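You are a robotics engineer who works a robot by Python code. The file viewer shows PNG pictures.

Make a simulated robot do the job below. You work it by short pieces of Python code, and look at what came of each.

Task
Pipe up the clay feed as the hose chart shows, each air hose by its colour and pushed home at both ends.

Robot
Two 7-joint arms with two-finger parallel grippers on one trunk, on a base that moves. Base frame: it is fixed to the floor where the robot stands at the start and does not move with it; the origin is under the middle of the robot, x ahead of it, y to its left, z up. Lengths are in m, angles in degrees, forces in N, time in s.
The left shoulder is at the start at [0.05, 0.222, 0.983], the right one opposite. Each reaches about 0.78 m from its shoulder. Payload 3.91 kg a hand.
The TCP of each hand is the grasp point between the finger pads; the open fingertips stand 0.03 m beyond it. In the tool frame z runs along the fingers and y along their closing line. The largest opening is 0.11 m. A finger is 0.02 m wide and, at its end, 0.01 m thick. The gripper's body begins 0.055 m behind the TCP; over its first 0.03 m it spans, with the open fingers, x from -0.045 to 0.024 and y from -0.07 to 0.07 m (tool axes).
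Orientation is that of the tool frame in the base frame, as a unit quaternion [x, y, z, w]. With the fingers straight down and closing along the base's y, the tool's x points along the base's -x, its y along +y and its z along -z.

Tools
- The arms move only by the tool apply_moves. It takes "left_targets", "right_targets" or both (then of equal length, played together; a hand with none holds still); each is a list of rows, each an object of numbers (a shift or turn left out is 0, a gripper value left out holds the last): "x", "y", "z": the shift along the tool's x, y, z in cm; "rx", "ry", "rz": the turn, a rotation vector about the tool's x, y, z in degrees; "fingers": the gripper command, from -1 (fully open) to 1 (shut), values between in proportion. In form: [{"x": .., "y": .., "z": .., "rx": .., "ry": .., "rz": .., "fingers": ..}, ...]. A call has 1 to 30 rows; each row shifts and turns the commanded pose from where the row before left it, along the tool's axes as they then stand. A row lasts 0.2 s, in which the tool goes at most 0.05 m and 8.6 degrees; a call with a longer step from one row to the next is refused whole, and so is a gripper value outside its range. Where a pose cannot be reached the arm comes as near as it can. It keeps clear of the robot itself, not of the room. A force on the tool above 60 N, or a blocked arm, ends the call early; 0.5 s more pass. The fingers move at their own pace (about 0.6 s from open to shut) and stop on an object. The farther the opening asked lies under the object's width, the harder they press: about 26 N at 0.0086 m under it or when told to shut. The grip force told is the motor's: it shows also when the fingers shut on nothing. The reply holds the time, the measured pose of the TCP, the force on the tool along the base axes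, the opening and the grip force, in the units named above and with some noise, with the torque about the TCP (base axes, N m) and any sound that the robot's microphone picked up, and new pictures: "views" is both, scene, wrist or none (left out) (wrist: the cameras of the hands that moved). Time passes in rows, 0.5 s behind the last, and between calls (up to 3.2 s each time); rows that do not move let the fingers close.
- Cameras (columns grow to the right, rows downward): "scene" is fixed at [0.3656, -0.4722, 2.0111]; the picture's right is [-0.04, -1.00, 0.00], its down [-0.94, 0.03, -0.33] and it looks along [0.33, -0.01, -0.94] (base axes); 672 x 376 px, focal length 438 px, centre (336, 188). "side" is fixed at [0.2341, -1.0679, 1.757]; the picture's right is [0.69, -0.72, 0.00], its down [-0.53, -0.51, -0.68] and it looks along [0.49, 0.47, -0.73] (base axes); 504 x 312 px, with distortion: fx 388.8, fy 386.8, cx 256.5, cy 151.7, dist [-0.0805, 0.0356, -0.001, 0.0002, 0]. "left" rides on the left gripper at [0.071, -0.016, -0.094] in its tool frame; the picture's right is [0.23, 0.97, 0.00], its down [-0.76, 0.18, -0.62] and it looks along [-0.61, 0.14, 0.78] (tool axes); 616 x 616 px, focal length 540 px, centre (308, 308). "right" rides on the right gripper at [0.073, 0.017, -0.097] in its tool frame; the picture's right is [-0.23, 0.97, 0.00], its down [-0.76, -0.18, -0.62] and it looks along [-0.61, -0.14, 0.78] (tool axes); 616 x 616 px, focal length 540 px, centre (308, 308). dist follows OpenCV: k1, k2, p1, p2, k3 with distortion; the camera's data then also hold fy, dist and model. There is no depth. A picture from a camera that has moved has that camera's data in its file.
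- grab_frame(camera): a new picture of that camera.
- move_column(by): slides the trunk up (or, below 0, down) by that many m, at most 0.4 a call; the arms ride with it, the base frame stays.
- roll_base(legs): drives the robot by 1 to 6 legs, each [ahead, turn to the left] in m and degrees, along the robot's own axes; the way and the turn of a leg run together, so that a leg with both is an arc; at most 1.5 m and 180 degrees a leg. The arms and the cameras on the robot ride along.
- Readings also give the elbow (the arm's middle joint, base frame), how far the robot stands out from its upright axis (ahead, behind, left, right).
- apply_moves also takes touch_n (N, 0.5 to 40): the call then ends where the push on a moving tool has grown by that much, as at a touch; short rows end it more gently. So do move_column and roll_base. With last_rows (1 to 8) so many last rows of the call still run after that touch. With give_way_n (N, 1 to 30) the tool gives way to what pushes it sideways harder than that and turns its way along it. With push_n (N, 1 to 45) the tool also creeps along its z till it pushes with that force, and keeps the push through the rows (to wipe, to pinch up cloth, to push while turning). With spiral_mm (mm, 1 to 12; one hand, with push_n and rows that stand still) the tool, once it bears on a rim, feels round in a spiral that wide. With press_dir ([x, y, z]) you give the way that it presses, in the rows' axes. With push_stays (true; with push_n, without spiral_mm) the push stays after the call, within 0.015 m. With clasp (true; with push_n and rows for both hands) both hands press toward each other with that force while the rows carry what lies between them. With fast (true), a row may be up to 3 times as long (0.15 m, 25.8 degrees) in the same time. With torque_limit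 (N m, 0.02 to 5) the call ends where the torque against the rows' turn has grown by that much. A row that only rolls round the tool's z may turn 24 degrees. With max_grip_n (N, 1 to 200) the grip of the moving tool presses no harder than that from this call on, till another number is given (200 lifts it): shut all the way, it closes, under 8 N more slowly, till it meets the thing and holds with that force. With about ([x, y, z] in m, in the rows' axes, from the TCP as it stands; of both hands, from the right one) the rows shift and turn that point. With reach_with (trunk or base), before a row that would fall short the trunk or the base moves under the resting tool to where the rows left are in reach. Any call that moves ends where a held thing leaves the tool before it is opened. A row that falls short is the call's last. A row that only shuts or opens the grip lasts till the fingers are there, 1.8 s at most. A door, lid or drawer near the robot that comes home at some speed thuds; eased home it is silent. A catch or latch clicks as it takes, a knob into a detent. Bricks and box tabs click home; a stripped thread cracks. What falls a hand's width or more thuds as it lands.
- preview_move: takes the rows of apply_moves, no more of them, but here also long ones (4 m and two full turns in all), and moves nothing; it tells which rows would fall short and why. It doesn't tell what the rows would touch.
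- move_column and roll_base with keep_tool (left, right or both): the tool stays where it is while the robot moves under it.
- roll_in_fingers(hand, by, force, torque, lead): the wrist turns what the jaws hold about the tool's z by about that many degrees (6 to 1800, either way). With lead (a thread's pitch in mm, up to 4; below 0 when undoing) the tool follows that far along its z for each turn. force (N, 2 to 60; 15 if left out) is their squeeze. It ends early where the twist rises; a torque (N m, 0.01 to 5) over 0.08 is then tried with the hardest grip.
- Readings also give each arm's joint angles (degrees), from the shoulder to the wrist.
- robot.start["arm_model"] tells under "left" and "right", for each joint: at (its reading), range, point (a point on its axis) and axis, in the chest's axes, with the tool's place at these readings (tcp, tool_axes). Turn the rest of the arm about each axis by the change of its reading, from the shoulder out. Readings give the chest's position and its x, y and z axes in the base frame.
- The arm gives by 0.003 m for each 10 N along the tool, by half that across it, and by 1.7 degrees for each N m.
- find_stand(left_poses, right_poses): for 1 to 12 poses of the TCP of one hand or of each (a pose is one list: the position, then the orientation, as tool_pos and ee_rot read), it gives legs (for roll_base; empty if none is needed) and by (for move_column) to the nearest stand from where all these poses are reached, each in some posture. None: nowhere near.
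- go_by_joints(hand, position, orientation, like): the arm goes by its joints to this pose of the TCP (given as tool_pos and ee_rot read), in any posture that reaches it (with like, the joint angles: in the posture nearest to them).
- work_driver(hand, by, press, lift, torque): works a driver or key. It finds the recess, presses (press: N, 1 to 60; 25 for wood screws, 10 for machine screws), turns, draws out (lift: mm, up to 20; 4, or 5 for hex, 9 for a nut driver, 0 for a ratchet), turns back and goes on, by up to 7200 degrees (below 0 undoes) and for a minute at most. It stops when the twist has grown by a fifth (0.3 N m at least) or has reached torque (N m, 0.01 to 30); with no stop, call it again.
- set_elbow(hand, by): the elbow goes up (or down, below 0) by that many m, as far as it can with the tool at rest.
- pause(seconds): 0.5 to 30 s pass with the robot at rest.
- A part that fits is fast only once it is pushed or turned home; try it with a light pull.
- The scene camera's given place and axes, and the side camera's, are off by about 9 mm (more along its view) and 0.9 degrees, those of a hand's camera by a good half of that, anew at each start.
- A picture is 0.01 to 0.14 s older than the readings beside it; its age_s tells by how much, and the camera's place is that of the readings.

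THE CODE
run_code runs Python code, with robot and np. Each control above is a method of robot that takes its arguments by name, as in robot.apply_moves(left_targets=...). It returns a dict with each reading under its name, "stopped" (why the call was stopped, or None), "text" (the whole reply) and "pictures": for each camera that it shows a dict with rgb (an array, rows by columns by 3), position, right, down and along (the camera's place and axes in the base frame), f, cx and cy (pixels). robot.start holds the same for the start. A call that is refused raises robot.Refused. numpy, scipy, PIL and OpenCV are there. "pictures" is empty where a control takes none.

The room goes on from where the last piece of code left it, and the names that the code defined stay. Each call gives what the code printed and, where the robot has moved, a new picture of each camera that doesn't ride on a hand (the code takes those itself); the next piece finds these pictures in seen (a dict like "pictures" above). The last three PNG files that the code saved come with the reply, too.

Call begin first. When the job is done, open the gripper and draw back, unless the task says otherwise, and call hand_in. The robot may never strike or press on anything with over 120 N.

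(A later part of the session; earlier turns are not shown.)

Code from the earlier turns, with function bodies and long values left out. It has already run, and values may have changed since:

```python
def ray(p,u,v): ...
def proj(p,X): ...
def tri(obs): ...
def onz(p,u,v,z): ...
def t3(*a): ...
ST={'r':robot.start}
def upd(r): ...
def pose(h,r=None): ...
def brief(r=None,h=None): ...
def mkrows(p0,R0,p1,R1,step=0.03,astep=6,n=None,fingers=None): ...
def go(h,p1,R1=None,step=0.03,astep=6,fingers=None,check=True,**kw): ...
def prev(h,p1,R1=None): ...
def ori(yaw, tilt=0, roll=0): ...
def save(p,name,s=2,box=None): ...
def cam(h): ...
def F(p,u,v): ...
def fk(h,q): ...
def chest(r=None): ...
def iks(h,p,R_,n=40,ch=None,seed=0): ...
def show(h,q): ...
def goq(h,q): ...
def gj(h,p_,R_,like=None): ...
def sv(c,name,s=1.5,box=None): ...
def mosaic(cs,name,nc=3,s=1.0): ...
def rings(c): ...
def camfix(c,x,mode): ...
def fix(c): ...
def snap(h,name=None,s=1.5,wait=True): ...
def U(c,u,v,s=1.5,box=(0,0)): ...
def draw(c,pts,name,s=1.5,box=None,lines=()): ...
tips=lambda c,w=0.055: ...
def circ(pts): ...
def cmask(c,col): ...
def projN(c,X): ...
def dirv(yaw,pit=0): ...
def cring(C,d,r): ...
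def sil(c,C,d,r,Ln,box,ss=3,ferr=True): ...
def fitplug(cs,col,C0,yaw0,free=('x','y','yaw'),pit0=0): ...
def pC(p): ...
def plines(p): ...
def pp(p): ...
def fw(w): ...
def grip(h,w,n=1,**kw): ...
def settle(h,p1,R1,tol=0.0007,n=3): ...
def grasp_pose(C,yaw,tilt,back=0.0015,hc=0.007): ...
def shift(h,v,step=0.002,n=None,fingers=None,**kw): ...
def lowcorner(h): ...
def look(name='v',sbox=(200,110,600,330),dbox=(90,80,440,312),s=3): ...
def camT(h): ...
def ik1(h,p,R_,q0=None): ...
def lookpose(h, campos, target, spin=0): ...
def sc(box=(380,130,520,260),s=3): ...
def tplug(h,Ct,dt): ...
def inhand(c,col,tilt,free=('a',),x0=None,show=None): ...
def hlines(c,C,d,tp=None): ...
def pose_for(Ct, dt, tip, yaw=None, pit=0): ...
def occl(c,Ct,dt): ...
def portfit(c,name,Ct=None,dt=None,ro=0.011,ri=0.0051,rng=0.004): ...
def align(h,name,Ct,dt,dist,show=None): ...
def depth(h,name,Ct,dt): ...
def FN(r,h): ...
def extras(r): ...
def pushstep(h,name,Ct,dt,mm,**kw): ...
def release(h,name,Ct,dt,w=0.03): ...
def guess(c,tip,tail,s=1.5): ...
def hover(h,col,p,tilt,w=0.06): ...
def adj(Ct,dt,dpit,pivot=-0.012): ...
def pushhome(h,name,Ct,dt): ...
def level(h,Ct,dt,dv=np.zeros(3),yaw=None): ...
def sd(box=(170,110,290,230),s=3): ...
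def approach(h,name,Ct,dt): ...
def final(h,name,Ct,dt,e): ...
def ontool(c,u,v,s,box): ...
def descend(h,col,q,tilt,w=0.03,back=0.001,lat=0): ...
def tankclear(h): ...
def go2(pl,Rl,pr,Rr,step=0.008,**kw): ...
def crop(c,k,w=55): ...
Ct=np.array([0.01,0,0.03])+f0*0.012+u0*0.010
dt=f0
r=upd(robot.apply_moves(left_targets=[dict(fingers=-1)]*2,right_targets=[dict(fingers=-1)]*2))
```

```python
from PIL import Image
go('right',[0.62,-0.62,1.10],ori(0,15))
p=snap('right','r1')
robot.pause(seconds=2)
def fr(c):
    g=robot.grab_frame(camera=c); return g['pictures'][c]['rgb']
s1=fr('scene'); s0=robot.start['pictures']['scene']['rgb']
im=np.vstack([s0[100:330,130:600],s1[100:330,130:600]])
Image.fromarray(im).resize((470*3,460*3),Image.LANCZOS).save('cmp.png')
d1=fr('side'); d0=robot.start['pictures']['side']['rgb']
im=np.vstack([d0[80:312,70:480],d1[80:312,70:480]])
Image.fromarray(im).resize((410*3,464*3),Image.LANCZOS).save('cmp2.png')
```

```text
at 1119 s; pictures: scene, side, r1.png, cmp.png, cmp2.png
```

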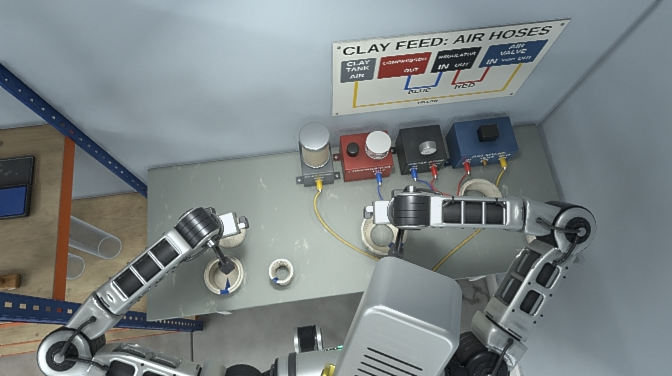

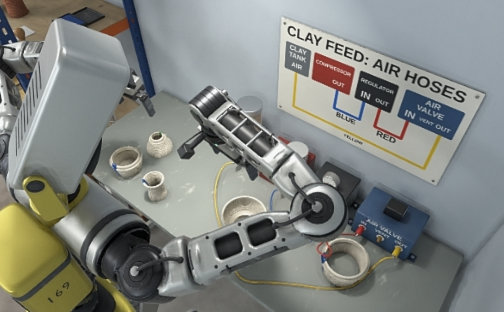

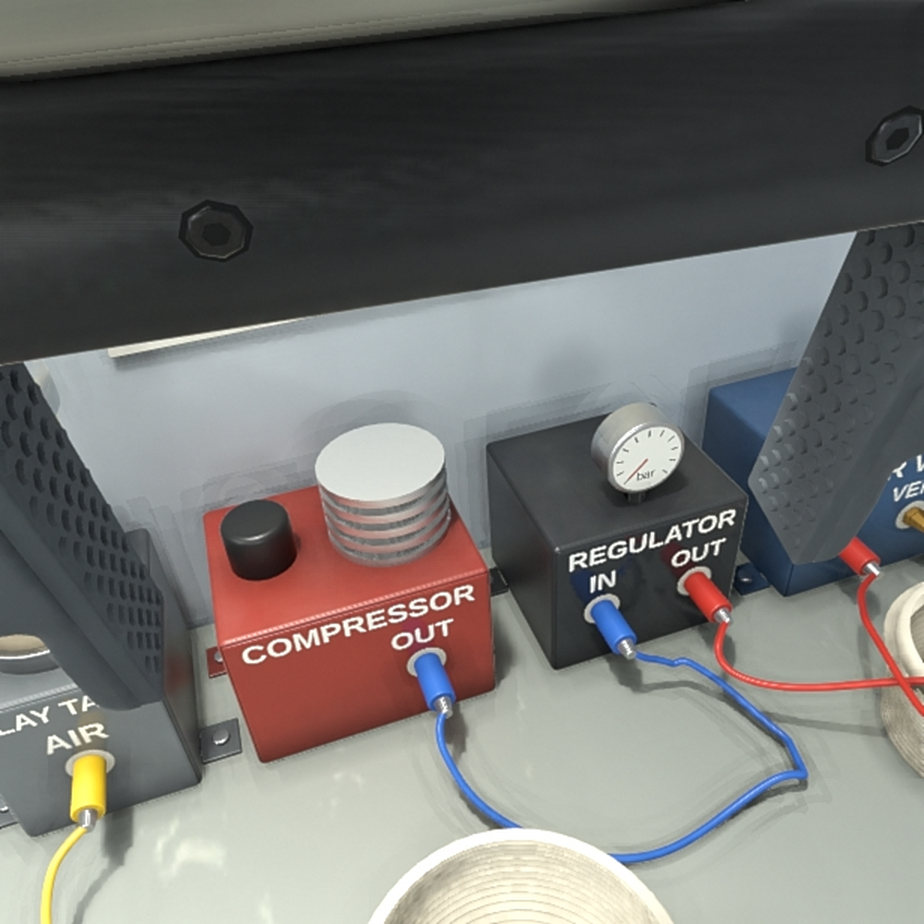

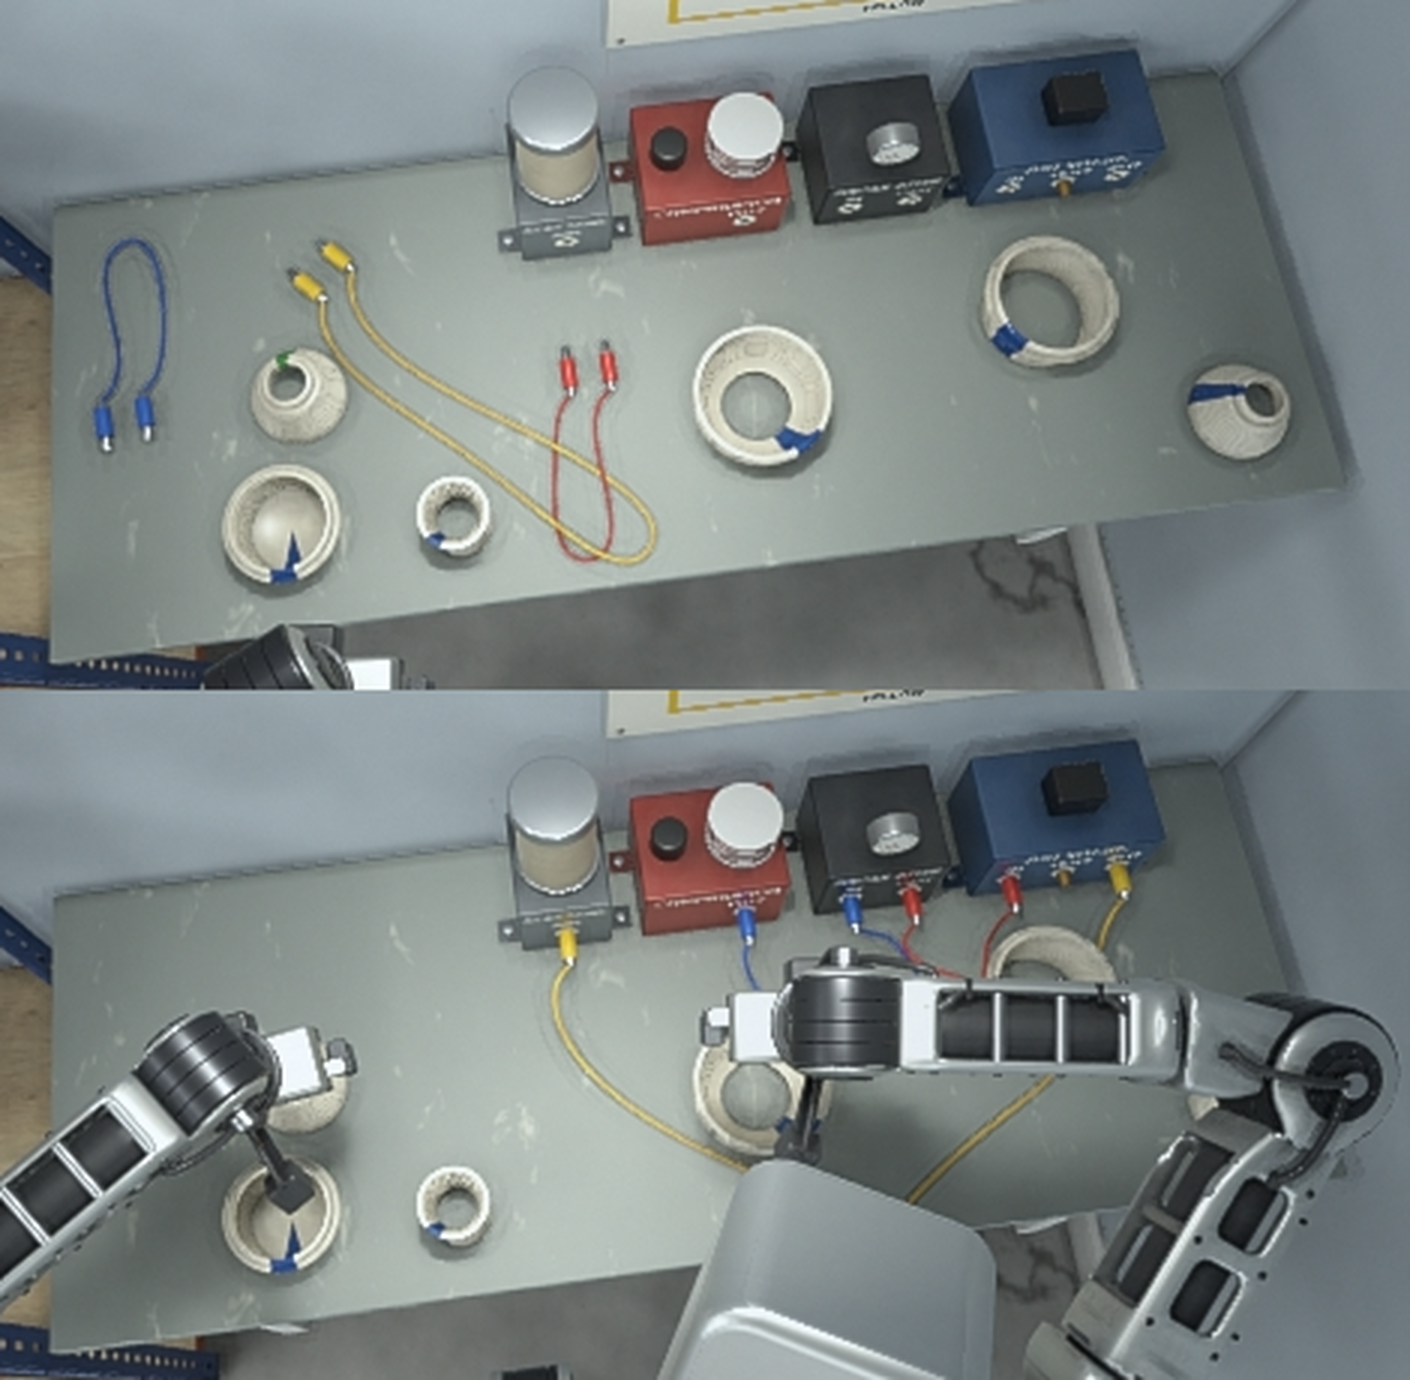

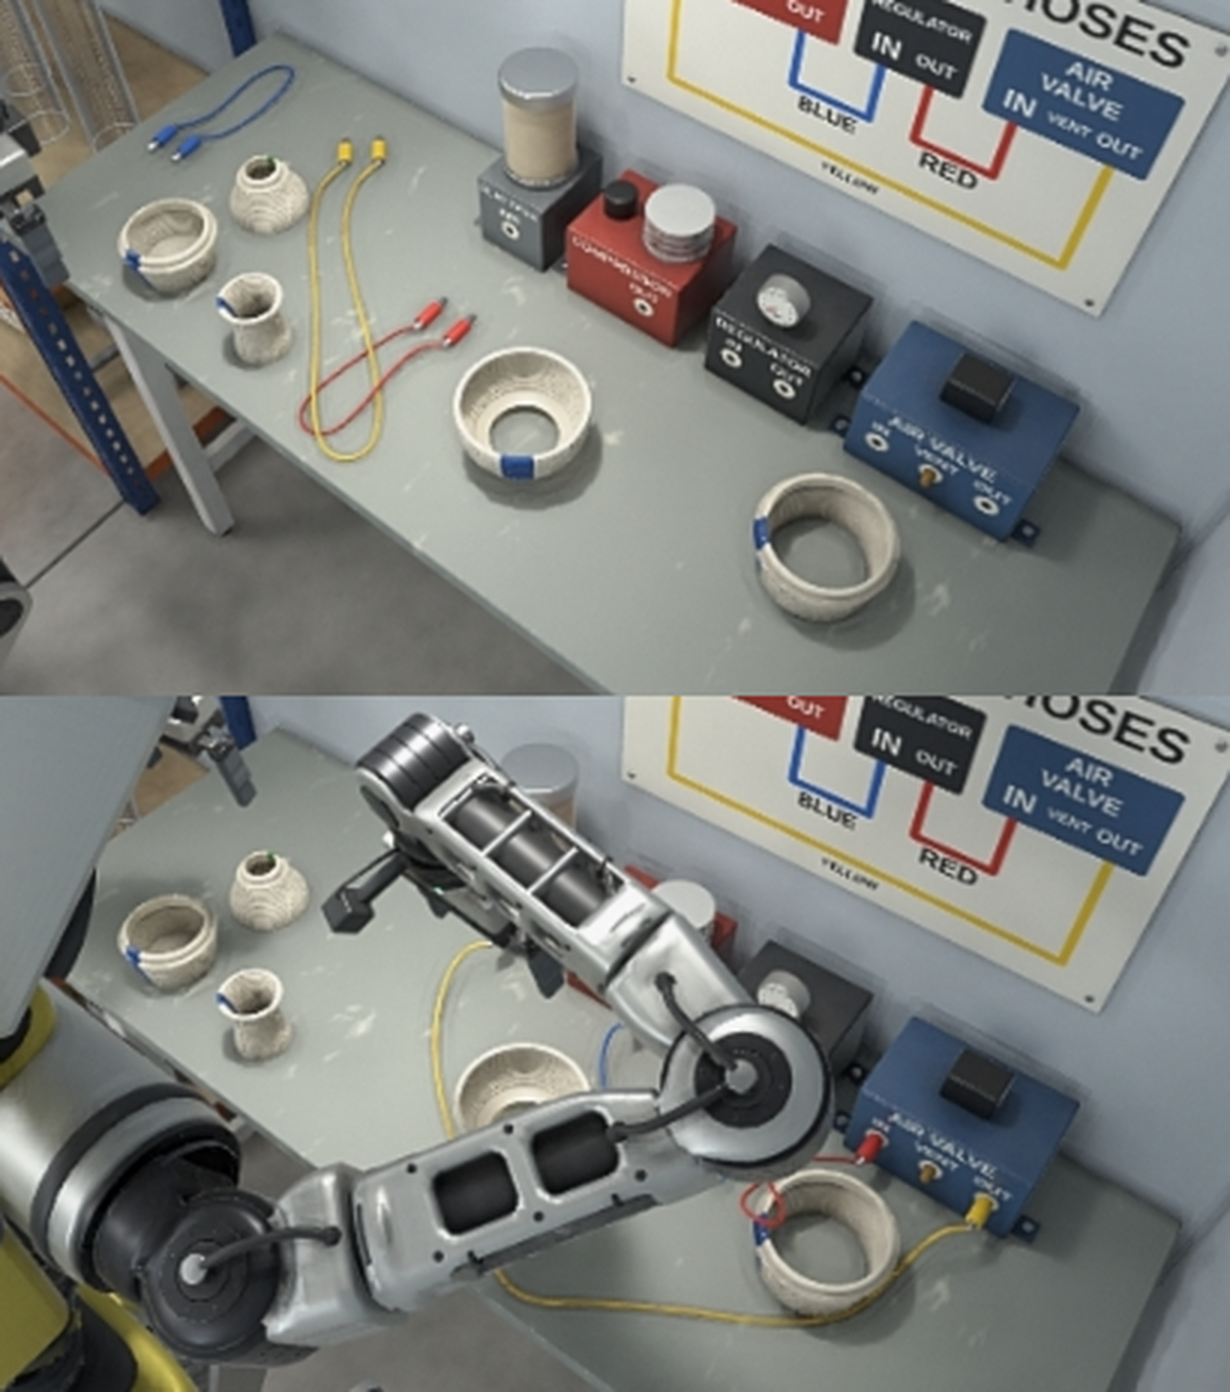

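Request:
hand_in()

```text
Handed in.
```

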